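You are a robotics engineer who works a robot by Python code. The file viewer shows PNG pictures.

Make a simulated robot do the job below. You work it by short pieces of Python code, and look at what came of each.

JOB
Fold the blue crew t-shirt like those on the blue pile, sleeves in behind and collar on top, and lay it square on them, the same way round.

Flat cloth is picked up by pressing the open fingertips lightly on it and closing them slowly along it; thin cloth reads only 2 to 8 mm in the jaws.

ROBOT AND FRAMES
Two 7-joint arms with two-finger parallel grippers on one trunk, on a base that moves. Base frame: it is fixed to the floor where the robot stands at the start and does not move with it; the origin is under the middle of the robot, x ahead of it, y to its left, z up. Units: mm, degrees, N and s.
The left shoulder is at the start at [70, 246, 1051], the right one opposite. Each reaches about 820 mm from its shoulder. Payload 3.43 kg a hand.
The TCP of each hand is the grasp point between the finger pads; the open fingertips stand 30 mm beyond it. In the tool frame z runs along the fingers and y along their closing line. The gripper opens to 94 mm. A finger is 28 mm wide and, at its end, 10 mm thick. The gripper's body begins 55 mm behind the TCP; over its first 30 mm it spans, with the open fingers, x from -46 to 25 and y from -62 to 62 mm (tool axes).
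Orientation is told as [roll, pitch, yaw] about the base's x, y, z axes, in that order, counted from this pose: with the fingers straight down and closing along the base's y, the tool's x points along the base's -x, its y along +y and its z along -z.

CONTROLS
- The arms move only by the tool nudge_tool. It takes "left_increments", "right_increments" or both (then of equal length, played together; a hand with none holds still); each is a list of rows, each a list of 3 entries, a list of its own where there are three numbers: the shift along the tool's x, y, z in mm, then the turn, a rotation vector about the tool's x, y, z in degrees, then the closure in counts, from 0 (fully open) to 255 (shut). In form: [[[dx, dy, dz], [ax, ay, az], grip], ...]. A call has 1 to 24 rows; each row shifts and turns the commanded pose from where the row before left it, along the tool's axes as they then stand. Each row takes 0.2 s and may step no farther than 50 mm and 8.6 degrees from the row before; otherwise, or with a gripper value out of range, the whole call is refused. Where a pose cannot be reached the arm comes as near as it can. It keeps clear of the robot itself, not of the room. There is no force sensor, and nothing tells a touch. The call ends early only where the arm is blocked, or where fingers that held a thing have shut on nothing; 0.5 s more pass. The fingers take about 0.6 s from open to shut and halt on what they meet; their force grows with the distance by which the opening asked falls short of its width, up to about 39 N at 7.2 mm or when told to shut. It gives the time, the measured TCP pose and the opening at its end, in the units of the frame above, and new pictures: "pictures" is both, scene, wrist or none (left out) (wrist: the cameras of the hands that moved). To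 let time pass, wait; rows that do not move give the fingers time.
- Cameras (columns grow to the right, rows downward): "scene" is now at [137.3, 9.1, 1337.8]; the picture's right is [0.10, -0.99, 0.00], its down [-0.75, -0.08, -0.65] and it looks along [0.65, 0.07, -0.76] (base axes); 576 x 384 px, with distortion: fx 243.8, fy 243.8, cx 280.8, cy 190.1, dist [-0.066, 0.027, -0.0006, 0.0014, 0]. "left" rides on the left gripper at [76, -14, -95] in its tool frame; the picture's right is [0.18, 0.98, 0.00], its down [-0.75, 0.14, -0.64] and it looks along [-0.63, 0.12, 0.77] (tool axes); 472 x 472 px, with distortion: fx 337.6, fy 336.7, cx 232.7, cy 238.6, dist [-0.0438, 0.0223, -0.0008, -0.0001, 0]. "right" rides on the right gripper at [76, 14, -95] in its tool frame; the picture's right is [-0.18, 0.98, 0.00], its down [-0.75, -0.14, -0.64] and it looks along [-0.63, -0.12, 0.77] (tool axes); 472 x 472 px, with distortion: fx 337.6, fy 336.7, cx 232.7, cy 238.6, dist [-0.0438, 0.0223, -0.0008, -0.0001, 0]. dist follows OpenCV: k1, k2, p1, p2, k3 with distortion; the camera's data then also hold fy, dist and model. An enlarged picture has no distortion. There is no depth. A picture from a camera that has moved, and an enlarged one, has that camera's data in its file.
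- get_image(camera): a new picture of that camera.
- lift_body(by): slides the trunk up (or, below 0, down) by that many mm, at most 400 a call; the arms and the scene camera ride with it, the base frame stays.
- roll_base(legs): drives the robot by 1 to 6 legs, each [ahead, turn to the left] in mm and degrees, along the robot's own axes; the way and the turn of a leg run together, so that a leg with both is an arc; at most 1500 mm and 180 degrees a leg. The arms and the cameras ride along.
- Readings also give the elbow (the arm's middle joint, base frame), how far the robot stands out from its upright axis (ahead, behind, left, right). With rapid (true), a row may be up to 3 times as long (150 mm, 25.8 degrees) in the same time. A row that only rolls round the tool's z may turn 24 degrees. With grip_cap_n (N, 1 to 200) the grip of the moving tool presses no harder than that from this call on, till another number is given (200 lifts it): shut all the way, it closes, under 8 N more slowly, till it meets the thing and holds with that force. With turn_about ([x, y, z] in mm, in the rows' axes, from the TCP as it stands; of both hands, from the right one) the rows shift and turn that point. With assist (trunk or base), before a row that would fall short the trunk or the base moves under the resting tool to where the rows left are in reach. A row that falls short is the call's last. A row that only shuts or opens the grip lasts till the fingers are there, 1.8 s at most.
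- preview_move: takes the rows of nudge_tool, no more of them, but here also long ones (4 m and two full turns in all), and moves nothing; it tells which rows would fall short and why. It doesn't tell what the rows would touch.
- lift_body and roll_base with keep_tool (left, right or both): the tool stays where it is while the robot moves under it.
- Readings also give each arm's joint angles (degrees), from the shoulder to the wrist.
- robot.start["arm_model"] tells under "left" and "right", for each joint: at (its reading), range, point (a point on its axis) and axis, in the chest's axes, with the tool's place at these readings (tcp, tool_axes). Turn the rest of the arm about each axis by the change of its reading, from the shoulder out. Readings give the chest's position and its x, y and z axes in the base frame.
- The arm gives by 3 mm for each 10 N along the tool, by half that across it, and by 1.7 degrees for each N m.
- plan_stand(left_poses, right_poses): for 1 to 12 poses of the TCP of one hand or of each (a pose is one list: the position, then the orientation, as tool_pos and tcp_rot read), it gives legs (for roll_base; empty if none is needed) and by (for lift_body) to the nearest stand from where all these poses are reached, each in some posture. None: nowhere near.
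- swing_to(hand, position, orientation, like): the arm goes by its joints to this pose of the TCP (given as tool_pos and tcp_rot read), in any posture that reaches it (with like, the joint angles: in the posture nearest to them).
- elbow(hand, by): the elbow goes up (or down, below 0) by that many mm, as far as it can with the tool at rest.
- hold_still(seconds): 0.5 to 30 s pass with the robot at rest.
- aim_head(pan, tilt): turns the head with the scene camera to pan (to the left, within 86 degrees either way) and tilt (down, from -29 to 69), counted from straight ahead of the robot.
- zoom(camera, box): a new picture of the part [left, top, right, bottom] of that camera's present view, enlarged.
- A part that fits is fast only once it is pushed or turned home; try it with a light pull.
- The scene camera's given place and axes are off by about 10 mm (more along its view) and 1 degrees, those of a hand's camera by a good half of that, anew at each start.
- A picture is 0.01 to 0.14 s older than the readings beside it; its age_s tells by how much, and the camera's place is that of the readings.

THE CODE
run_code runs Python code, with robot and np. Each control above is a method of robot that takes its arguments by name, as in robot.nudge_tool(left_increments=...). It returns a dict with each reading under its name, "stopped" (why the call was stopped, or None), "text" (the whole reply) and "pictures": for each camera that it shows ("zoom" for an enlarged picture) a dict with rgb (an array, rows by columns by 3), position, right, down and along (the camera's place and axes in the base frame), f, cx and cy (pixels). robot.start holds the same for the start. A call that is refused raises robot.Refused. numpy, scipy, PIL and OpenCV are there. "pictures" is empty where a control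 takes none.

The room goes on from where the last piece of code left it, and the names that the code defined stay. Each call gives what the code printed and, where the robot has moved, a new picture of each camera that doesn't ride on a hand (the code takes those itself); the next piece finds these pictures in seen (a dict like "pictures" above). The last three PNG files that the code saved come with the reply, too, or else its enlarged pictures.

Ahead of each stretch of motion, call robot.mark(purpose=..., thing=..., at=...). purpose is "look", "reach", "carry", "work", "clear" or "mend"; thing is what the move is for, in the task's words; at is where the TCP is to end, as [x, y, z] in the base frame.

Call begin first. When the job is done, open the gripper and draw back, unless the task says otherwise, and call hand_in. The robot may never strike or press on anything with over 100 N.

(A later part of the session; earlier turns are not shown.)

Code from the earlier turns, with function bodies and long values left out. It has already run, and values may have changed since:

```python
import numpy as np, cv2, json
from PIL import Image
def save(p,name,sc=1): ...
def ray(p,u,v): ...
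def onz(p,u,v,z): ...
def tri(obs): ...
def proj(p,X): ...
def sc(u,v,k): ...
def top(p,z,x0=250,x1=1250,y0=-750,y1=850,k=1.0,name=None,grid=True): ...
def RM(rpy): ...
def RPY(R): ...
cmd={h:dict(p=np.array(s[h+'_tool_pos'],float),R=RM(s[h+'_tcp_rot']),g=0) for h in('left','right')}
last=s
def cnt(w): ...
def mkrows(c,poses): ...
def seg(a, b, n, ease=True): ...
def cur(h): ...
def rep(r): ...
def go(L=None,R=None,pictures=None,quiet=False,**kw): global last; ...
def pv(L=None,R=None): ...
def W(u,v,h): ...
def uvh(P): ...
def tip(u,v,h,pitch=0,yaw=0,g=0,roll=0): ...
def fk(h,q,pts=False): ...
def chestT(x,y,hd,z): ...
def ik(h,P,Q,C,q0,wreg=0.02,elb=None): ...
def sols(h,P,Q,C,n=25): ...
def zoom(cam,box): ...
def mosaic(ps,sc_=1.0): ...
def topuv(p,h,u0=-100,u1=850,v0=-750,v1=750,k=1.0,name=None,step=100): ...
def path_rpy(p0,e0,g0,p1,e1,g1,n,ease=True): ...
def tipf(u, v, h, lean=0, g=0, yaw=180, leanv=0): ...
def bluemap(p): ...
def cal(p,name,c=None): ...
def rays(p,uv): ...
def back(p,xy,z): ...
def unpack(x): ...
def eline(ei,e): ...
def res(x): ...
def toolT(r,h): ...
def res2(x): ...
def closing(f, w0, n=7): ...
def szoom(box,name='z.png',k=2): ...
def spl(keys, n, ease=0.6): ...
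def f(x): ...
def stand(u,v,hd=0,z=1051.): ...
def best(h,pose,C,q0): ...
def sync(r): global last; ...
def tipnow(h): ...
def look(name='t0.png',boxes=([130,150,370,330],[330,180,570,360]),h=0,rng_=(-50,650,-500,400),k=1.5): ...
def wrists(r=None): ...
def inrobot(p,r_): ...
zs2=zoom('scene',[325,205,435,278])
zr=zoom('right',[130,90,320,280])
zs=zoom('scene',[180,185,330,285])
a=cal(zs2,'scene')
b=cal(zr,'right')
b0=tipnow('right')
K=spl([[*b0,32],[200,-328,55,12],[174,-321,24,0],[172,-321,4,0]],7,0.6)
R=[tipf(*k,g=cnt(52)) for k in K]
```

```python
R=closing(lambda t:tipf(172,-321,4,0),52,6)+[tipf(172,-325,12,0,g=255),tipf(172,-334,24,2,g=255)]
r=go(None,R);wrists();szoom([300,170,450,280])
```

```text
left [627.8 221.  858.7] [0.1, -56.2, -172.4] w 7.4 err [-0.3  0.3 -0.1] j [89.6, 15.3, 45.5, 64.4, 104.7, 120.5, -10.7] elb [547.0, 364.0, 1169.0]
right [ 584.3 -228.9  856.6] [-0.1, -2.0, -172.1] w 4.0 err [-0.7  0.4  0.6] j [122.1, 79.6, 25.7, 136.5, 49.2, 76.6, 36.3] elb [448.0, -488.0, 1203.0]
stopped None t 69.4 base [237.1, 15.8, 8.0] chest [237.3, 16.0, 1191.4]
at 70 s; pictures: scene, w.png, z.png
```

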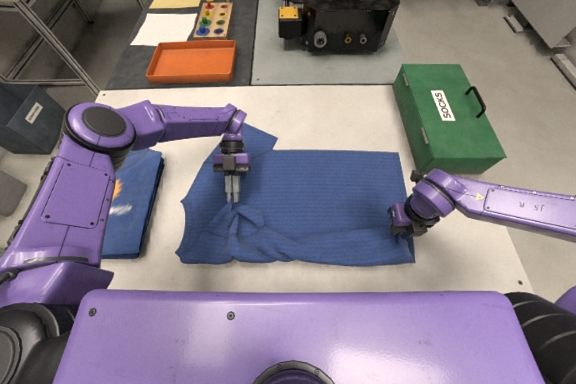

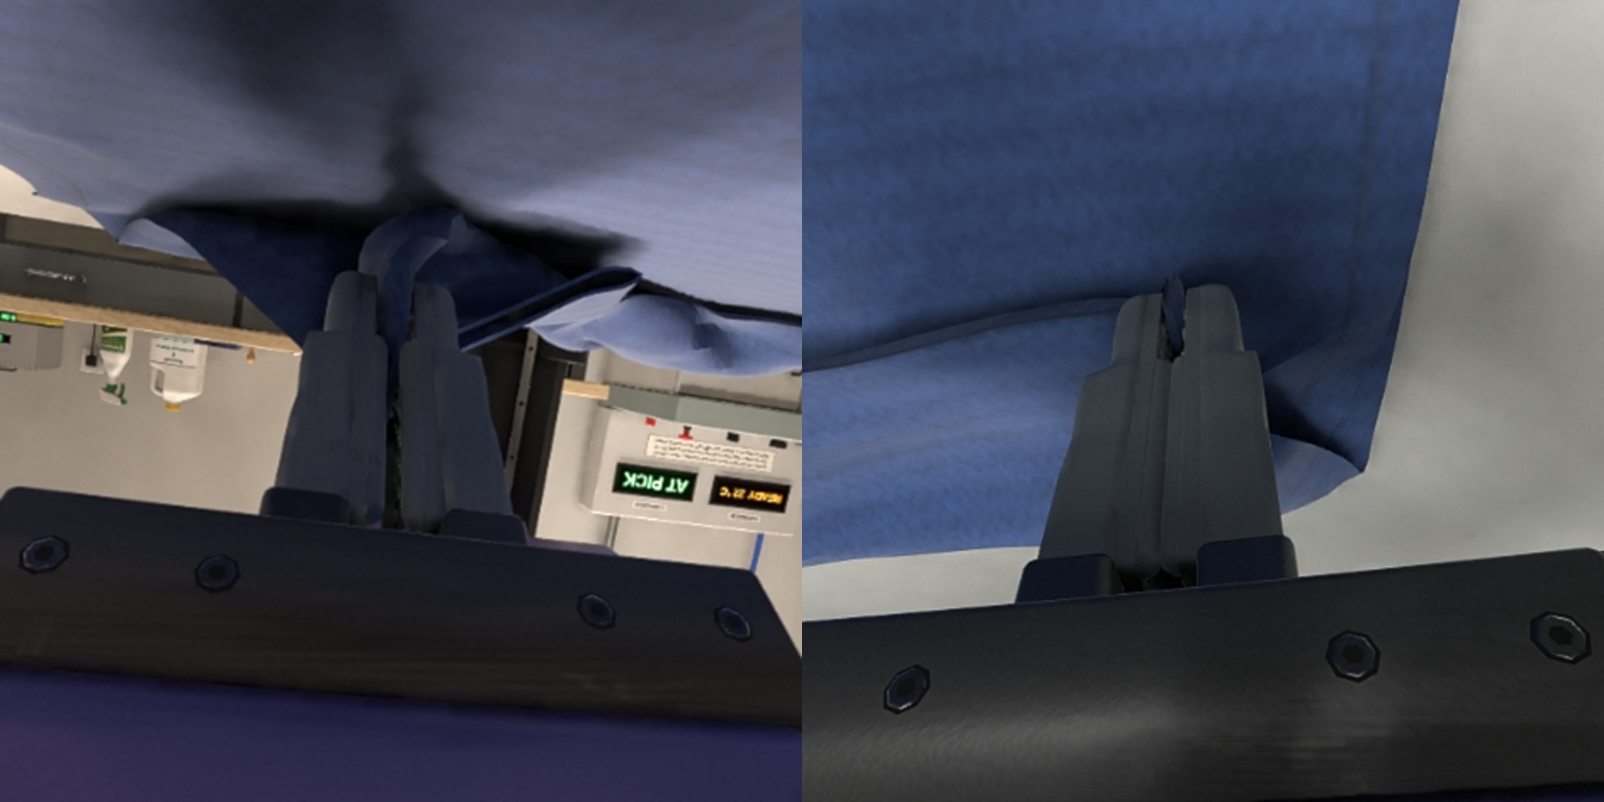

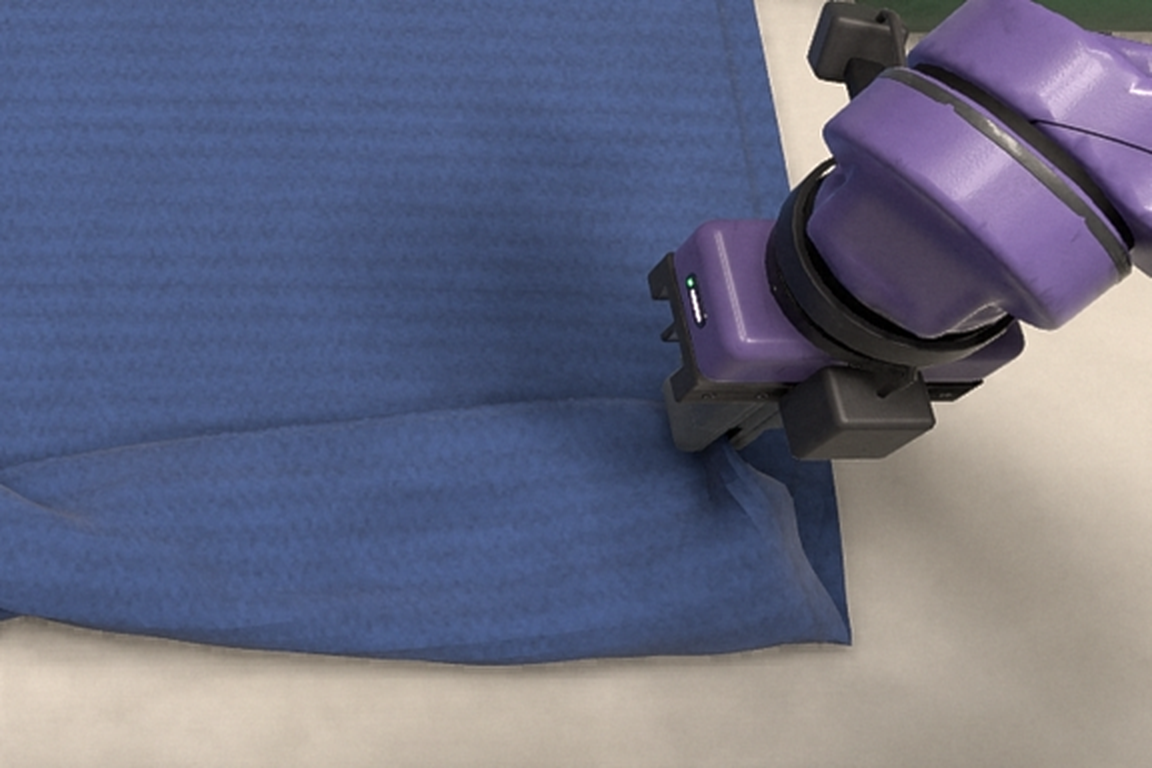

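```python
keys=[[252,106,40,56, 172,-334,24,2,0],[205,112,125,50, 135,-358,62,5,-12],[125,118,195,46, 95,-370,86,10,-22],[62,120,205,50, 72,-373,82,15,-25],[50,120,180,53, 72,-373,70,15,-25]]
K=spl(keys,13,0.5)
L=[tipf(*k[:4],g=255) for k in K];R=[tipf(*k[4:8],g=255,leanv=k[8]) for k in K]
keys=[keys[-1],[100,118,148,56, 100,-373,60,12,-22],[150,116,115,60, 128,-372,44,6,-18],[185,114,88,62, 145,-372,32,2,-15]]
K=spl(keys,8,0.5)
L2_=[tipf(*k[:4],g=255) for k in K];R2_=[tipf(*k[4:8],g=255,leanv=k[8]) for k in K]
r=pv(L+L2_,R+R2_)
if 'every row' in r['text']:
    r=go(L,R);wrists();look(boxes=([130,150,340,290],[300,150,510,290]))
```

```text
every row is in reach
left [ 424.6  207.9 1001.1] [0.0, -53.1, -172.1] w 7.4 err [-0.6  0.9  1. ] j [114.9, 49.1, 50.2, 131.2, 108.8, 101.9, 30.0] elb [438.0, 499.0, 1261.0]
right [ 498.4 -292.1  899. ] [-25.7, -13.5, -165.6] w 4.0 err [-1.1  0.7  0.7] j [111.3, 123.8, 48.0, 136.5, 57.0, 109.6, -21.8] elb [251.0, -486.0, 1121.0]
stopped None t 72.8 base [237.1, 15.8, 8.0] chest [237.2, 16.2, 1191.4]
at 73 s; pictures: scene, w.png, t0.png
```

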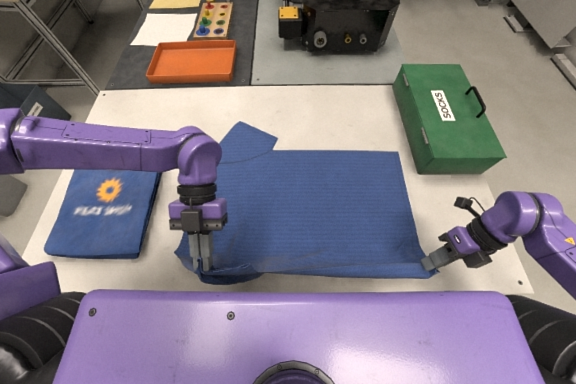

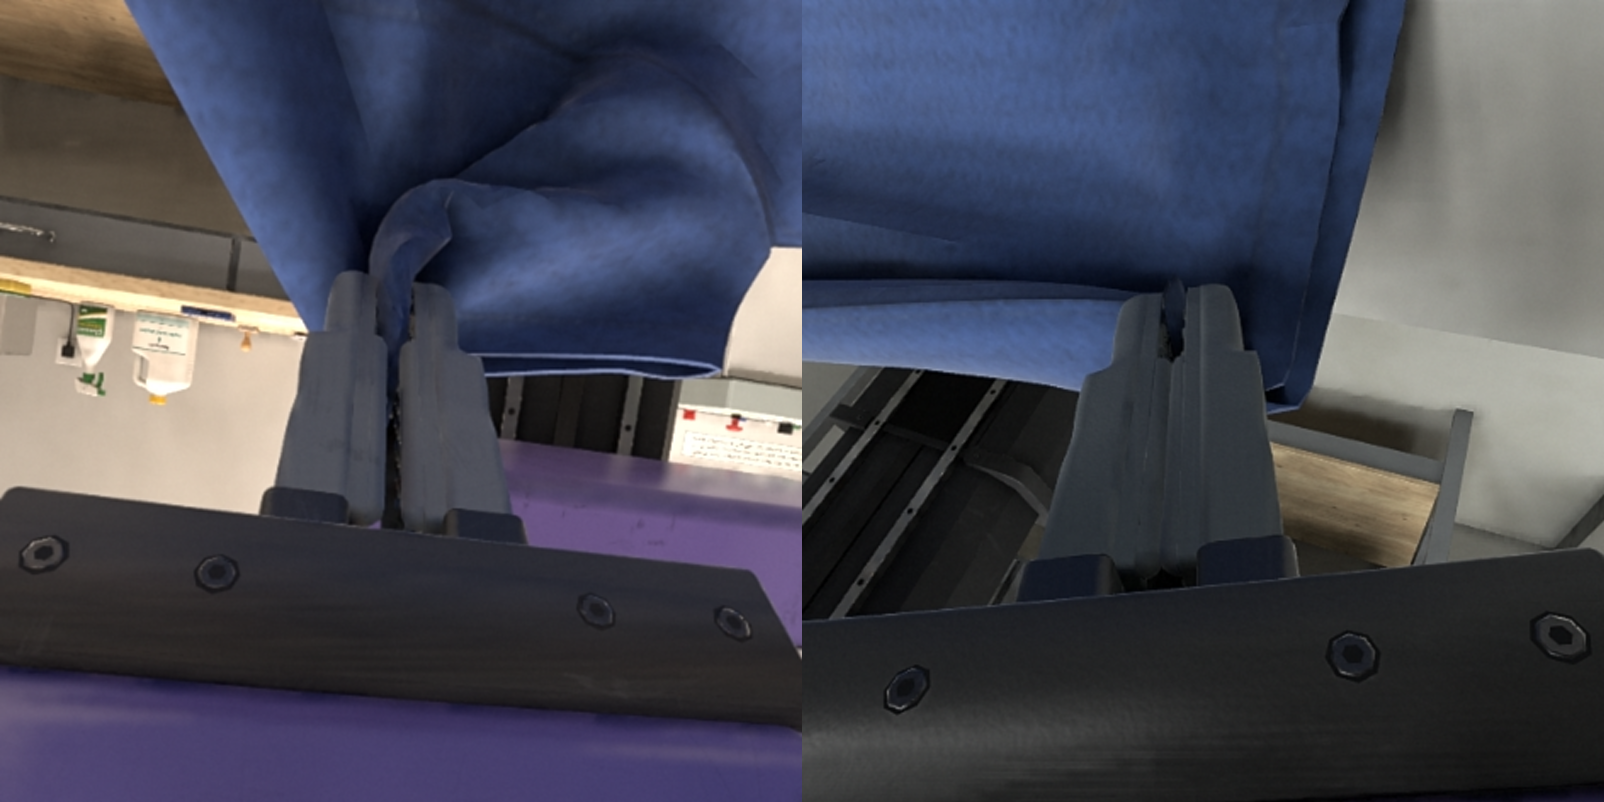

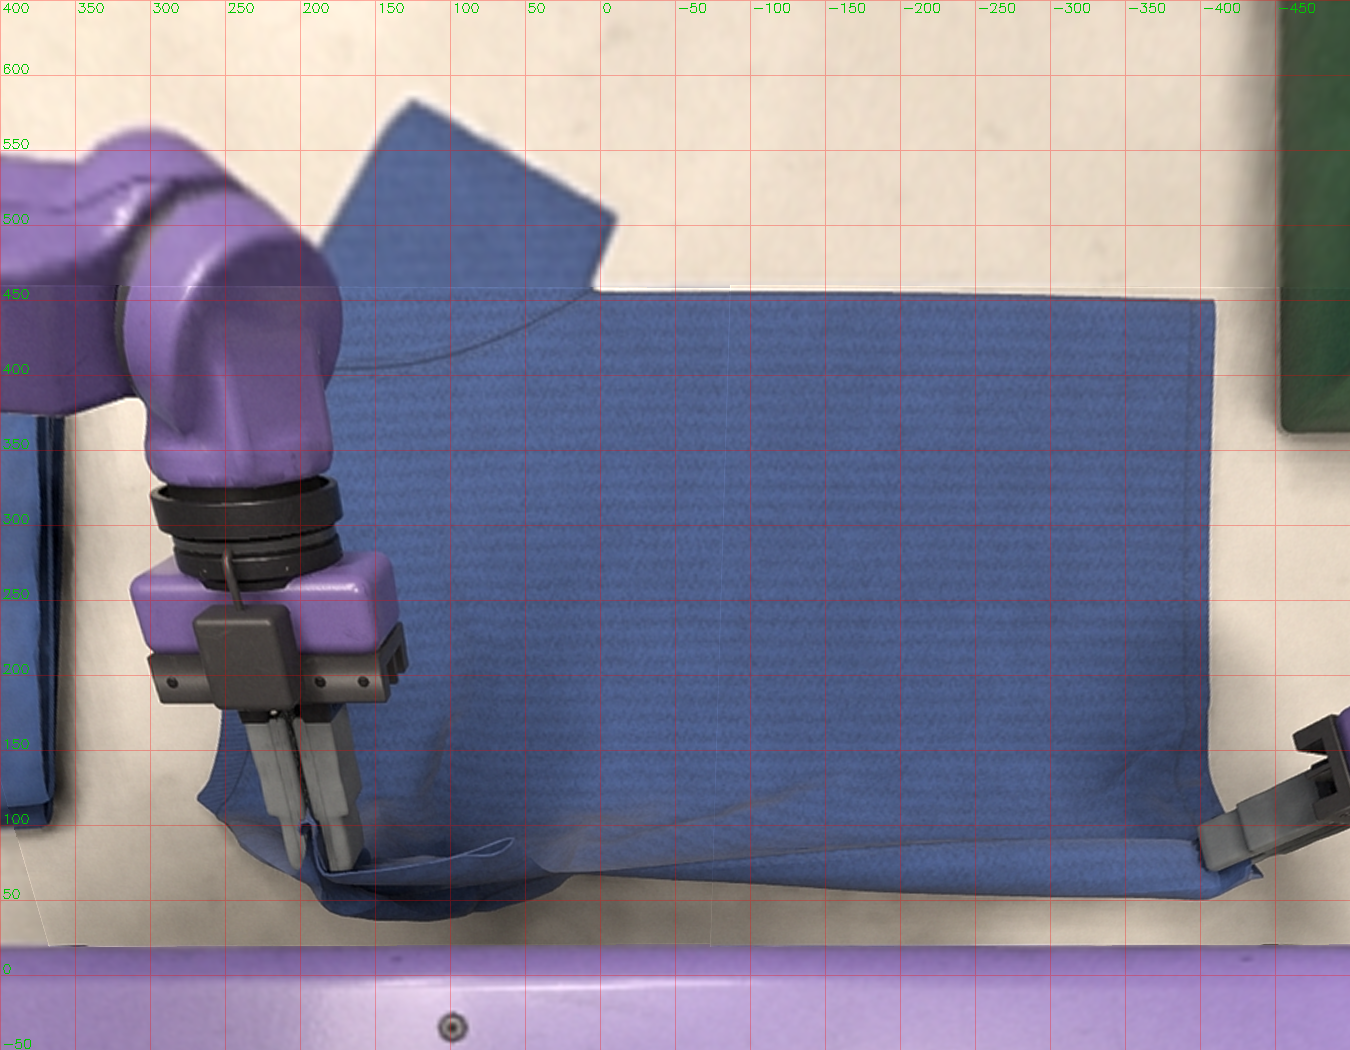

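```python
r=go(L2_,R2_);wrists();look(boxes=([130,150,340,290],[300,150,510,290]))
```

```text
left [562.2 220.3 904.2] [-0.2, -62.3, -172.0] w 7.4 err [-0.1  0.6  0.1] j [96.7, 25.3, 46.2, 85.9, 107.6, 118.1, -1.2] elb [527.0, 410.0, 1203.0]
right [ 564.1 -277.9  863.6] [-15.2, -2.0, -171.4] w 4.0 err [-0.4  0.4  0.6] j [122.2, 116.7, 33.8, 134.7, 48.6, 92.1, -3.6] elb [293.0, -493.0, 1109.0]
stopped None t 75.3 base [237.1, 15.8, 8.0] chest [237.5, 16.1, 1191.4]
at 76 s; pictures: scene, w.png, t0.png
```

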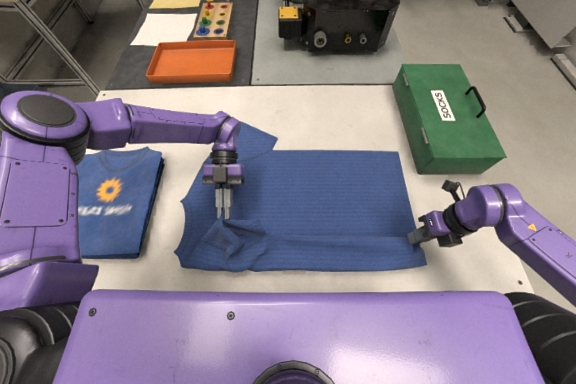

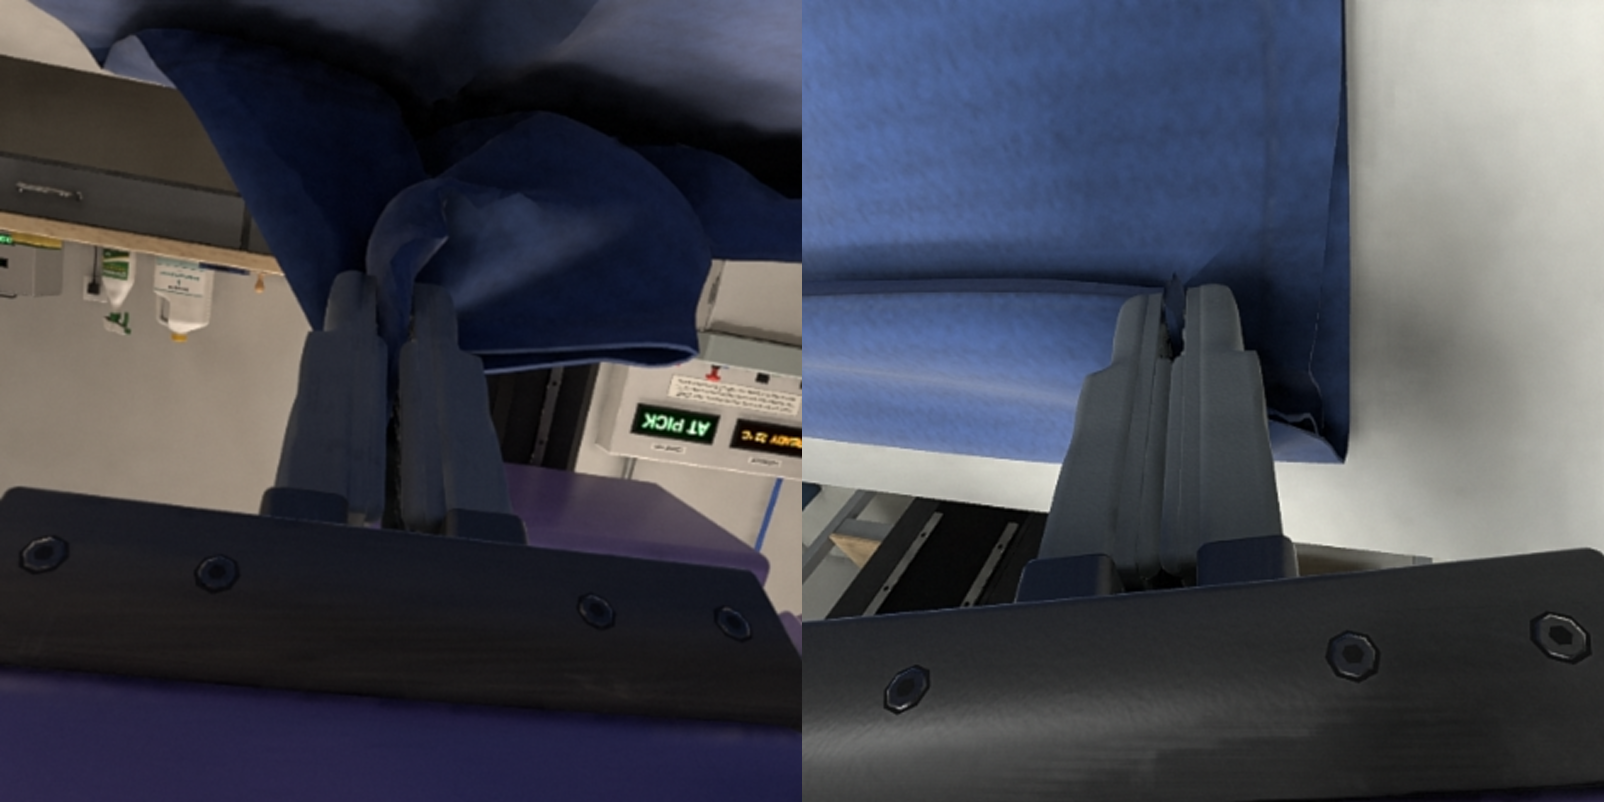

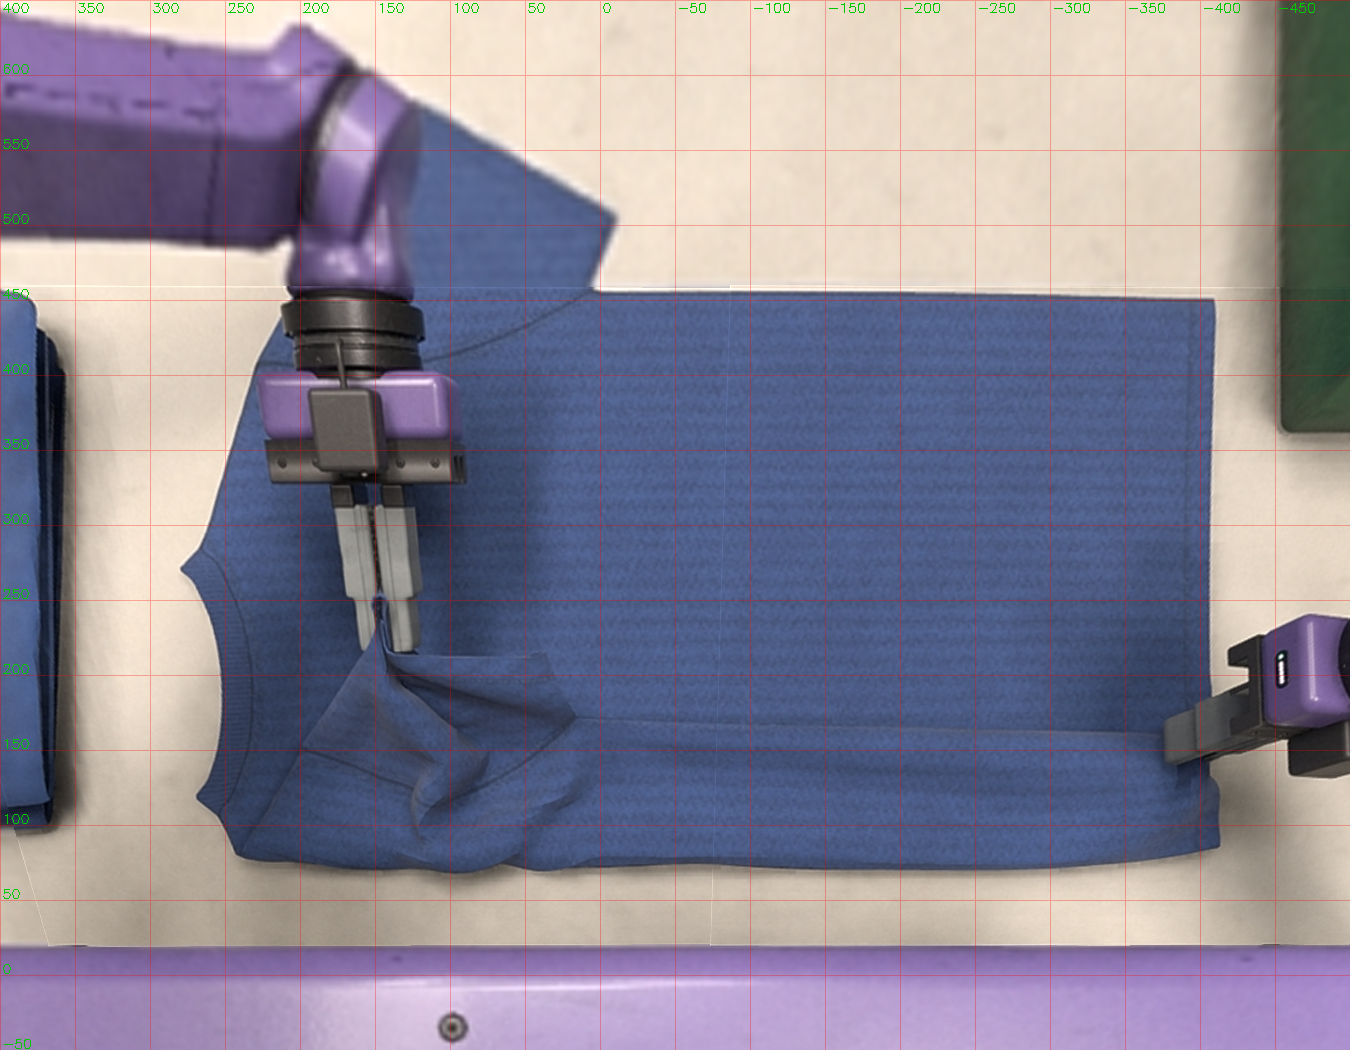

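```python
keys=[[185,114,88,62, 145,-372,32,2,-15],[203,114,60,59, 149,-372,22,1,-11],[214,114,36,54, 151,-372,14,0,-8]]
K=spl(keys,4,0.4)
L=[tipf(*k[:4],g=255) for k in K];R=[tipf(*k[4:8],g=255,leanv=k[8]) for k in K]
for du,dh,dl,w,dr,dv in((1,0,0,16,0,0),(6,0,0,22,1,1),(18,1,1,28,6,4),(38,4,3,36,16,8),(62,14,9,42,32,10),(85,30,17,44,48,10),(100,46,25,44,60,10)):
    L.append(tipf(214+du,114,36+dh,54-dl,g=cnt(w)));R.append(tipf(151+du*0.6,-372-dv,14+dr,0,g=cnt(w),leanv=-8))
r=pv(L,R)
if 'every row' in r['text']:
    robot.mark(purpose='work',thing='blue t-shirt, lay the near flap down',at=[float(x) for x in L[3][0]])
    r=go(L,R);wrists();look(boxes=([130,150,340,290],[300,150,510,290]))
```

```text
every row is in reach
left [678.2 236.1 910. ] [-0.2, -29.1, -172.2] w 44.8 err [-0.1  0.5 -0.2] j [103.1, 26.0, 51.2, 82.0, 99.5, 98.1, 9.8] elb [523.0, 412.0, 1235.0]
right [ 628.9 -275.7  906.7] [-8.2, 0.1, -172.0] w 42.3 err [-0.8  0.2  1. ] j [133.8, 101.0, 30.6, 130.3, 52.4, 93.5, 5.2] elb [368.0, -504.0, 1145.0]
stopped None t 78.6 base [237.1, 15.8, 8.0] chest [237.4, 16.0, 1191.4]
at 79 s; pictures: scene, w.png, t0.png
```

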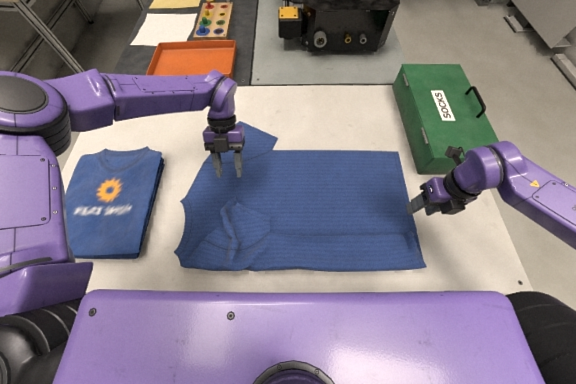

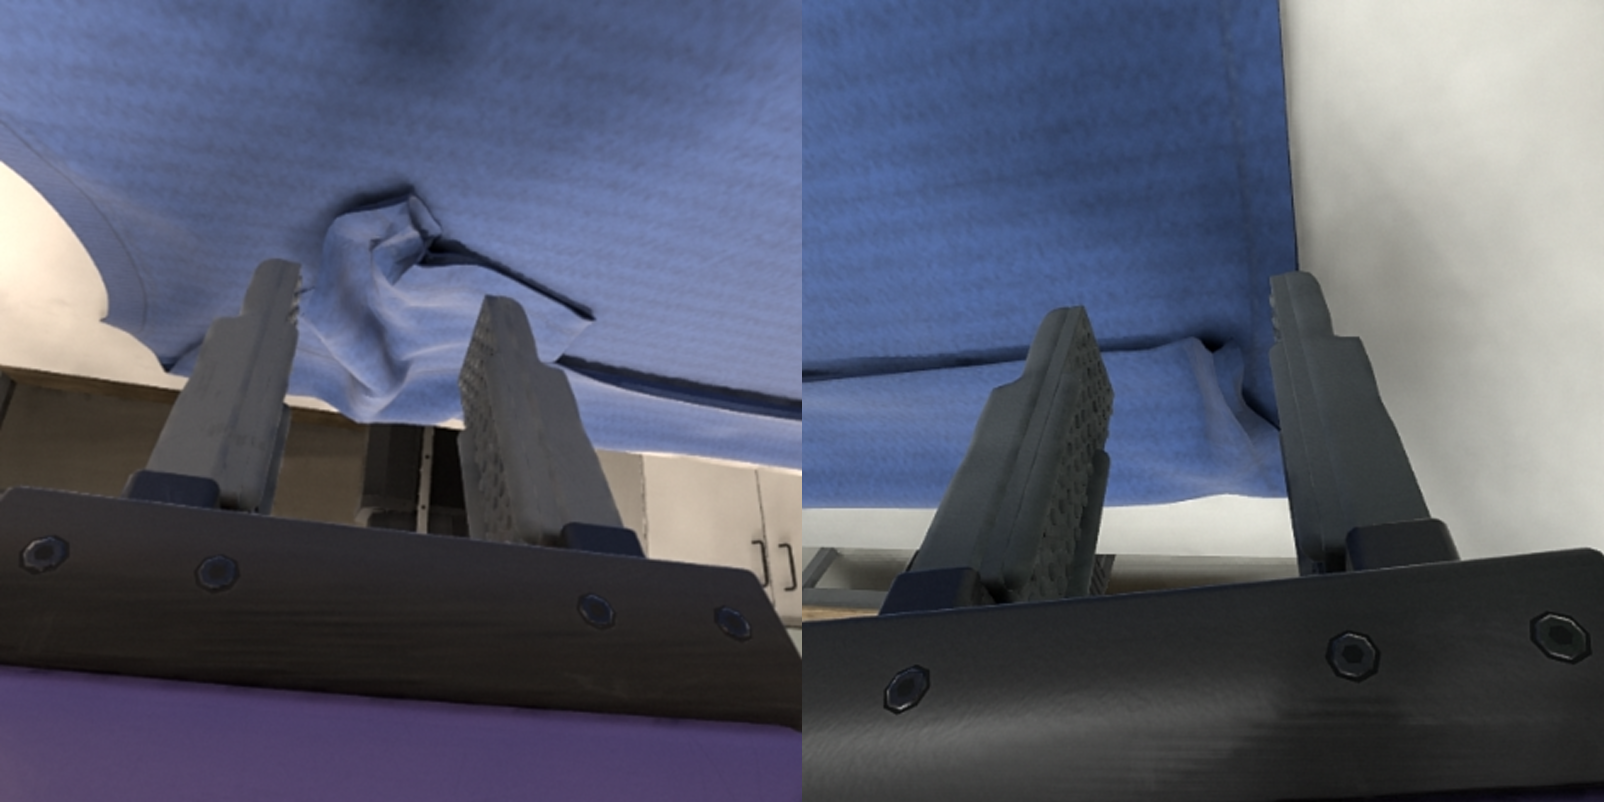

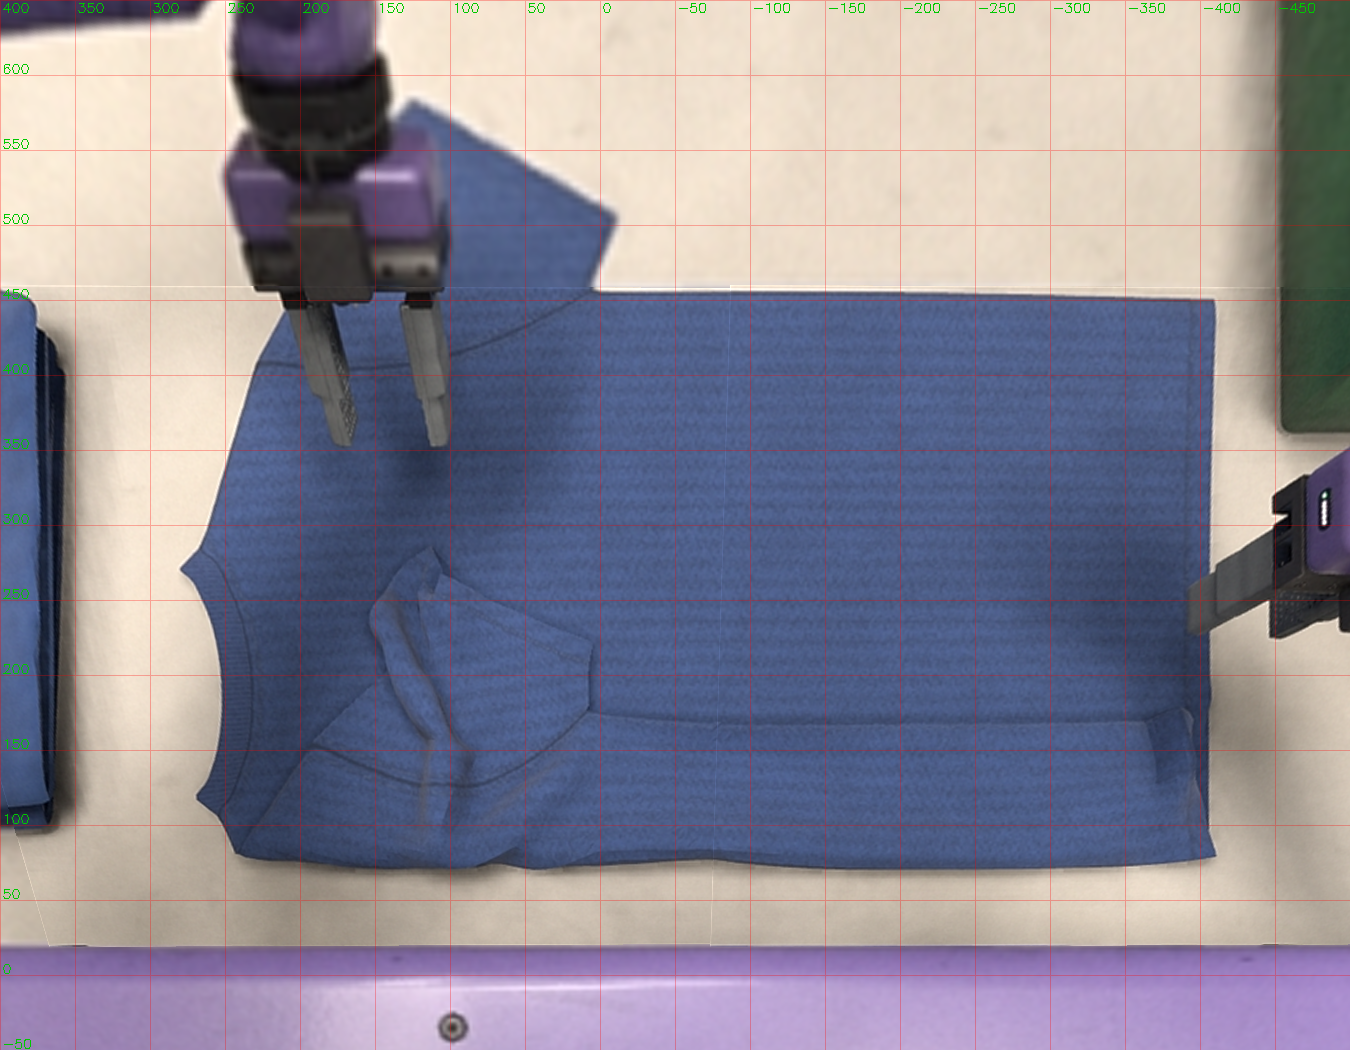

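```python
robot.mark(purpose='reach',thing='blue t-shirt, far sleeve and hem corner',at=[float(x) for x in tipf(548,118,0,yaw=90)[0]])
r=robot.roll_base(legs=[[0,-15]],keep_tool='both');rep(r);sync(r)
def T(k,g=255): return tipf(k[0],k[1],k[2],k[3],g=g,yaw=k[5],leanv=k[4])   # k=(u,v,h,lean,leanv,yaw)
def lin(K,n,a,b,cols):
    for c in cols: K[:,c]=np.linspace(a[c],b[c],n+1)[1:]
    return K
G1=cnt(46)
a=[*tipnow('left'),29,0,180];b=[548,118,30,0,0,90]
KL=lin(spl([a,[450,116,75,0,0,0],[535,118,55,0,0,0],b],13,0.5),13,a,b,(3,4,5))
a=[*tipnow('right'),0,-8,-180];b=[416,-383,30,0,0,-90]
KR=lin(spl([a,[320,-372,72,0,0,0],[400,-378,55,0,0,0],b],13,0.5),13,a,b,(3,4,5))
L=[T(k,G1) for k in KL];R=[T(k,G1) for k in KR]
r=pv(L+[T([548,118,-1,0,0,90])],R+[T([416,-383,-1,0,0,-90])])
if 'every row' in r['text']:
    r=go(L,R);ps=wrists()
    topuv(cal(ps[0],'left'),0,450,680,-20,240,3,name='t1.png',step=20);topuv(cal(ps[1],'right'),0,300,530,-500,-240,3,name='t2.png',step=20)
```

```text
left [677.4 236.9 909.8] [0.1, -29.0, -172.2] w 44.8 err [-0.9  1.3 -0.4] j [111.4, 51.9, 43.5, 100.2, 95.4, 93.2, 18.3] elb [550.1, 443.0, 1242.0]
right [ 630.  -274.7  906.1] [-7.9, -0.1, -172.0] w 42.3 err [0.3 1.2 0.4] j [120.1, 57.3, 38.5, 117.8, 82.9, 65.6, 15.5] elb [408.0, -488.0, 1258.0]
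stopped None t 81.7 base [238.4, 15.7, -6.7] chest [237.4, 16.1, 1191.4]
every row is in reach
left [895.2 269.9 862.3] [0.0, 0.0, 97.9] w 44.8 err [0.1 0.5 0.3] j [94.3, 34.3, 52.6, 57.5, 92.9, 74.5, -79.7] elb [605.0, 365.0, 1192.0]
right [ 832.6 -244.9  861.7] [-0.1, 0.1, -82.1] w 46.3 err [ 0.2  0.  -0.3] j [95.1, 19.5, 51.2, 59.0, 95.5, 72.9, -93.9] elb [547.0, -345.0, 1198.0]
stopped None t 85.2 base [238.4, 15.7, -6.7] chest [237.5, 16.2, 1191.4]
at 85 s; pictures: scene, w.png, t1.png, t2.png
```

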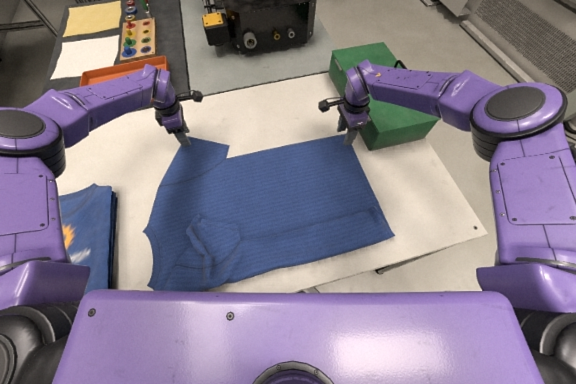

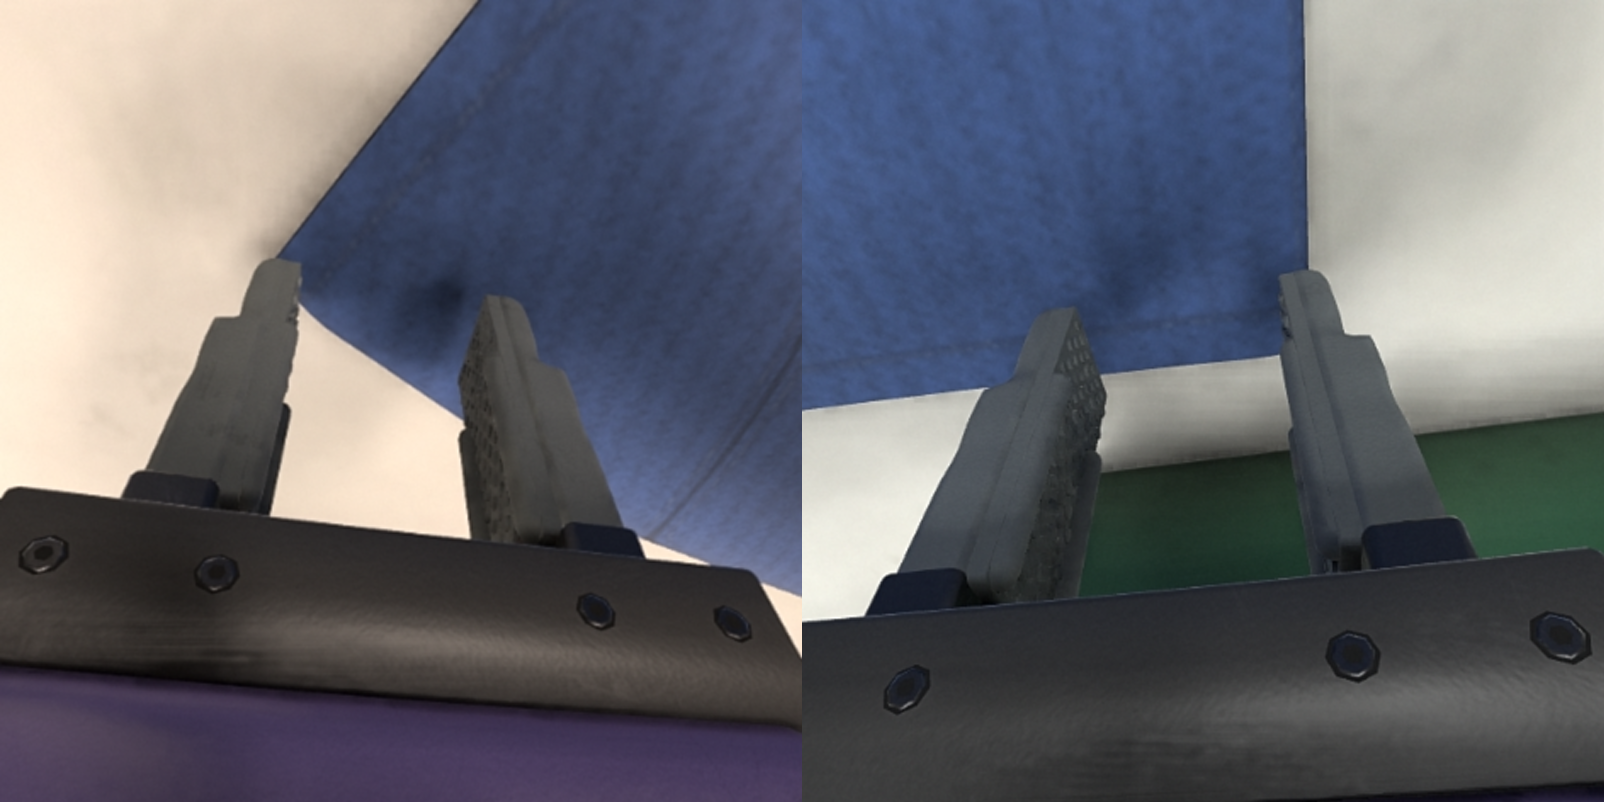

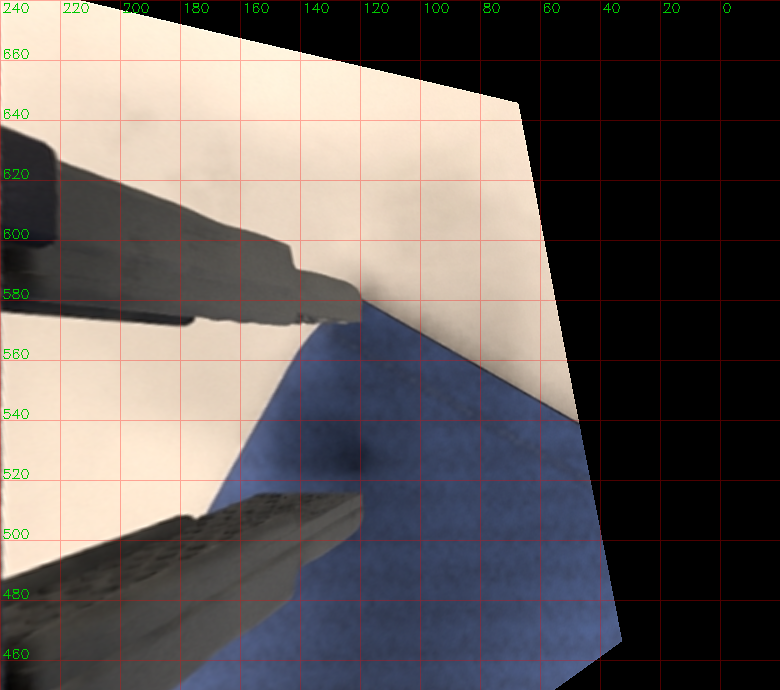

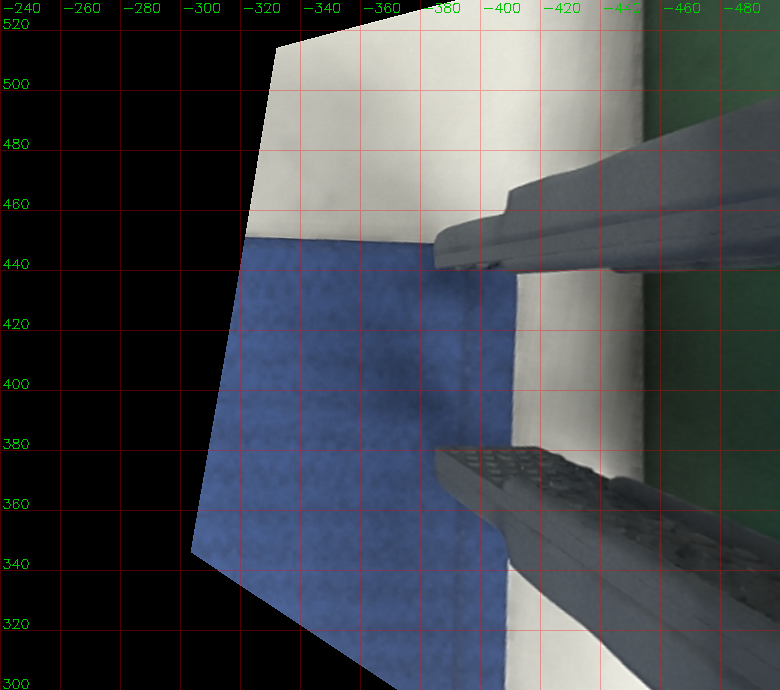

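```python
L=[T([546,119,h,0,0,90],G1) for h in(18,8,2,-1,-1)];R=[T([416,-387,h,0,0,-90],G1) for h in(18,8,2,-1,-1)]
r=go(L,R)
eL=r['left_tool_pos'][2]-cmd['left']['p'][2];eR=r['right_tool_pos'][2]-cmd['right']['p'][2]
if 0.9<eL<4 and 0.9<eR<4:
    r=go(closing(lambda t:T([546-20*t,119,-1,0,0,90]),45,6),closing(lambda t:T([416-20*t,-387,-1,0,0,-90]),46,6))
wrists();
```

```text
left [893.1 270.2 833.3] [-0.2, 0.0, 98.0] w 44.8 err [0.1 0.1 2.3] j [90.1, 33.0, 53.3, 54.5, 93.5, 71.6, -79.6] elb [607.0, 358.0, 1174.0]
right [ 832.3 -248.5  832.5] [-0.1, 0.1, -82.1] w 46.3 err [-0.6  0.4  1.5] j [90.8, 18.1, 51.5, 54.8, 95.7, 70.9, -94.9] elb [550.0, -338.0, 1177.0]
stopped None t 86.7 base [238.4, 15.7, -6.7] chest [236.2, 16.3, 1191.5]
left [873.9 267.3 833.3] [-0.2, 0.3, 98.0] w 4.0 err [ 0.7 -0.1  2.3] j [92.6, 36.8, 52.3, 63.1, 91.4, 69.5, -74.3] elb [600.0, 376.0, 1185.0]
right [ 813.3 -251.   832.7] [0.1, 0.0, -82.1] w 4.1 err [0.2 0.6 1.7] j [93.4, 22.2, 50.6, 63.5, 93.8, 68.2, -89.8] elb [542.0, -358.0, 1189.0]
stopped None t 88.9 base [238.4, 15.7, -6.7] chest [236.8, 16.2, 1191.4]
at 89 s; pictures: scene, w.png
```

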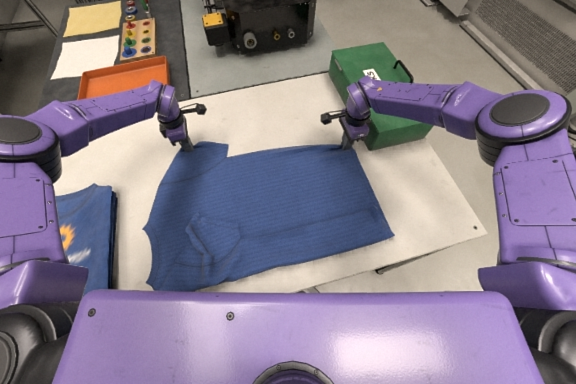

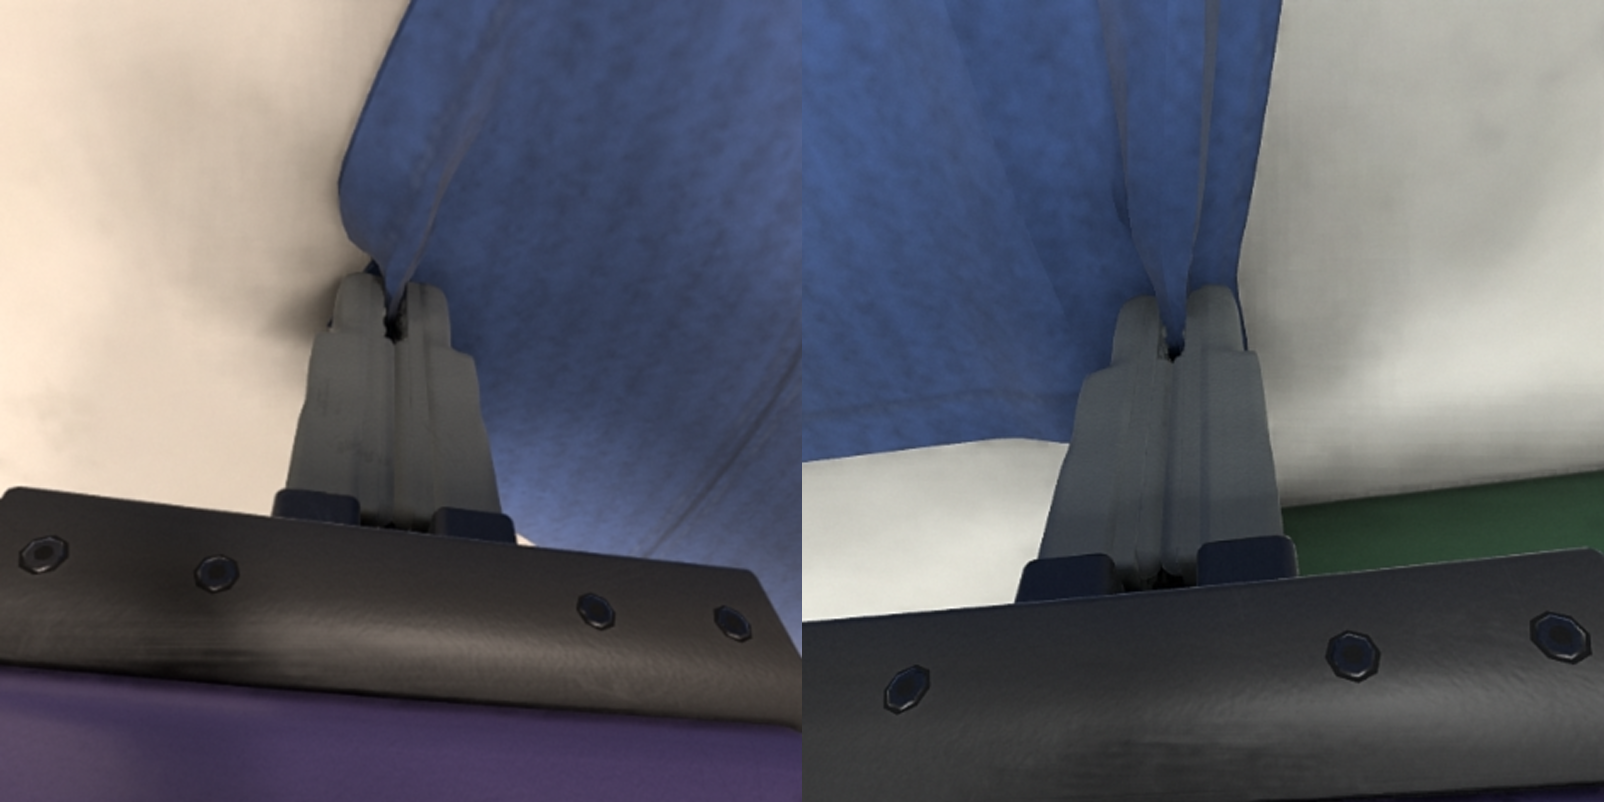

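```python
keys=[[526,119,-1,0, 396,-387,-1,0],[507,119,52,-5, 389,-388,20,-5],[455,119,112,-14, 372,-390,34,-13],[390,119,142,-24, 352,-392,41,-22],[335,119,146,-32, 336,-393,42,-30]]
K=spl(keys,11,0.5)
L=[T([*k[:4],0,90]) for k in K];R=[T([*k[4:8],0,-90]) for k in K]
r=pv(L,R)
BX=([130,120,340,290],[270,110,480,270])
if 'every row' in r['text']:
    robot.mark(purpose='work',thing='blue t-shirt, fold the far side in',at=[float(x) for x in T([165,119,45,-55,0,90])[0]])
    r=go(L,R);wrists();look(boxes=BX)
```

```text
left hand would fall short: row 11 (row 11: joint 4 at its end (1 is at the shoulder); short by 11.0 mm and 1.0 degrees; the last pose is in reach with the trunk moved by 50.0 mm; with assist the robot looks for a place from which the rows are in reach)
at 89 s; pictures: scene
```

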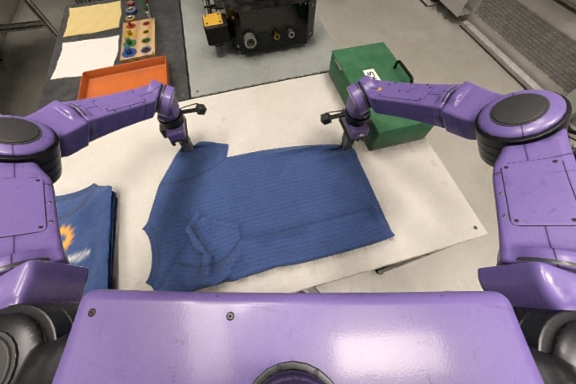

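```python
K=spl(keys[:-1]+[[370,119,145,-24, 346,-392,42,-25]],10,0.5)
L=[T([*k[:4],0,90]) for k in K];R=[T([*k[4:8],0,-90]) for k in K]
r=pv(L,R)
if 'every row' in r['text']:
    robot.mark(purpose='work',thing='blue t-shirt, fold the far side in',at=[float(x) for x in T([165,119,45,-55,0,90])[0]])
    r=go(L,R);wrists();look(boxes=BX)
    qL=last['left_joint angles'];qR=last['right_joint angles']
    for c_,b_,hd in((-246,-62,15),(-260,-41,0),(-280,-5,-15),(-270,-60,10)):
        C_=stand(c_,b_,hd,1191);print(c_,b_,hd)
        for kl,kr in(([370,119,145,-24,0,90],[346,-392,42,-25,0,-90]),([240,119,120,-45,0,90],[315,-392,38,-45,0,-90]),([165,119,45,-58,0,90],[293,-392,22,-55,0,-90]),([120,119,60,-45,0,90],[250,-392,40,-45,0,-90])):
            print(best('left',T(kl),C_,qL),best('right',T(kr),C_,qR))
```

```text
every row is in reach
left [706.8 244.9 974.5] [-23.7, 0.2, 97.8] w 3.8 err [0.2 0.4 0.1] j [134.3, 71.3, 35.1, 134.7, 44.2, 78.3, -31.8] elb [463.0, 508.0, 1250.0]
right [ 752.  -264.5  871.3] [24.9, -0.1, -82.2] w 4.1 err [0.3 0.6 0.1] j [109.6, 44.6, 40.7, 106.2, 57.5, 41.9, -42.2] elb [467.0, -451.0, 1244.0]
stopped None t 91.7 base [238.4, 15.7, -6.7] chest [237.7, 16.3, 1191.2]
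-246 -62 15
(array([110.,  10.,  53.,  76.,  86.,  56., -56.]), np.float64(0.0)) (array([113.,  89.,  42., 109.,  47.,  56., -57.]), np.float64(0.0))
(array([116.,  24.,  45., 123.,  19.,  60.,   6.]), np.float64(0.0)) (array([160.,  71., -28., 123., -11.,  40.,  18.]), np.float64(0.0))
(array([ 90.,  30.,  43., 129., -32.,  90.,   6.]), np.float64(0.0)) (array([142.,  69., -23., 124., -42.,  58.,  37.]), np.float64(0.0))
(array([ 96.,  35.,  46., 138., -13.,  86.,  -0.]), np.float64(0.0)) (array([159.,  61., -38., 133., -30.,  49.,  37.]), np.float64(0.0))
-260 -41 0
(array([111.,  32.,  55.,  91.,  69.,  63., -46.]), np.float64(0.0)) (array([109.,  52.,  39.,  92.,  71.,  40., -55.]), np.float64(0.0))
(array([121.,  38.,  37., 132.,  13.,  70.,   8.]), np.float64(0.0)) (array([103.,  67.,  41., 109.,  11.,  37., -10.]), np.float64(0.0))
(array([ 92.,  37.,  35., 135., -38., 104.,   8.]), np.float64(0.0)) (array([ 97.,  70.,  38., 112., -24.,  44.,  15.]), np.float64(0.0))
(array([ 81.,  54.,  53., 144., -26., 100., -11.]), np.float64(4.8)) (array([118.,  76.,  24., 121.,   1.,  42.,  -7.]), np.float64(0.0))
-280 -5 -15
(array([121.,  48.,  43., 102.,  65.,  63., -38.]), np.float64(0.0)) (array([ 95.,  26.,  51.,  62.,  93.,  43., -81.]), np.float64(0.0))
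(array([125.,  54.,  29., 139.,   7.,  80.,   6.]), np.float64(0.0)) (array([ 93.,  42.,  52.,  87.,  32.,  26., -22.]), np.float64(0.0))
(array([105.,  21.,  18., 139., -27., 115.,  32.]), np.float64(0.0)) (array([85., 48., 56., 92., -9., 30.,  7.]), np.float64(0.0))
(array([ 80.,  57.,  49., 144., -32., 112.,  -5.]), np.float64(23.5)) (array([ 98.,  52.,  47., 103.,  18.,  32., -14.]), np.float64(0.0))
-270 -60 10
(array([111.,  14.,  51.,  75.,  86.,  55., -56.]), np.float64(0.0)) (array([119.,  67.,  30., 100.,  62.,  43., -50.]), np.float64(0.0))
(array([119.,  27.,  41., 122.,  20.,  59.,   8.]), np.float64(0.0)) (array([119.,  83.,  24., 115.,   6.,  41., -12.]), np.float64(0.0))
(array([ 91.,  34.,  42., 128., -31.,  90.,   7.]), np.float64(0.0)) (array([115.,  83.,  17., 117., -28.,  47.,  15.]), np.float64(0.0))
(array([ 98.,  39.,  44., 138., -12.,  85.,   2.]), np.float64(0.0)) (array([154.,  70., -21., 127., -13.,  43.,  16.]), np.float64(0.0))
at 92 s; pictures: scene, w.png, t0.png
```

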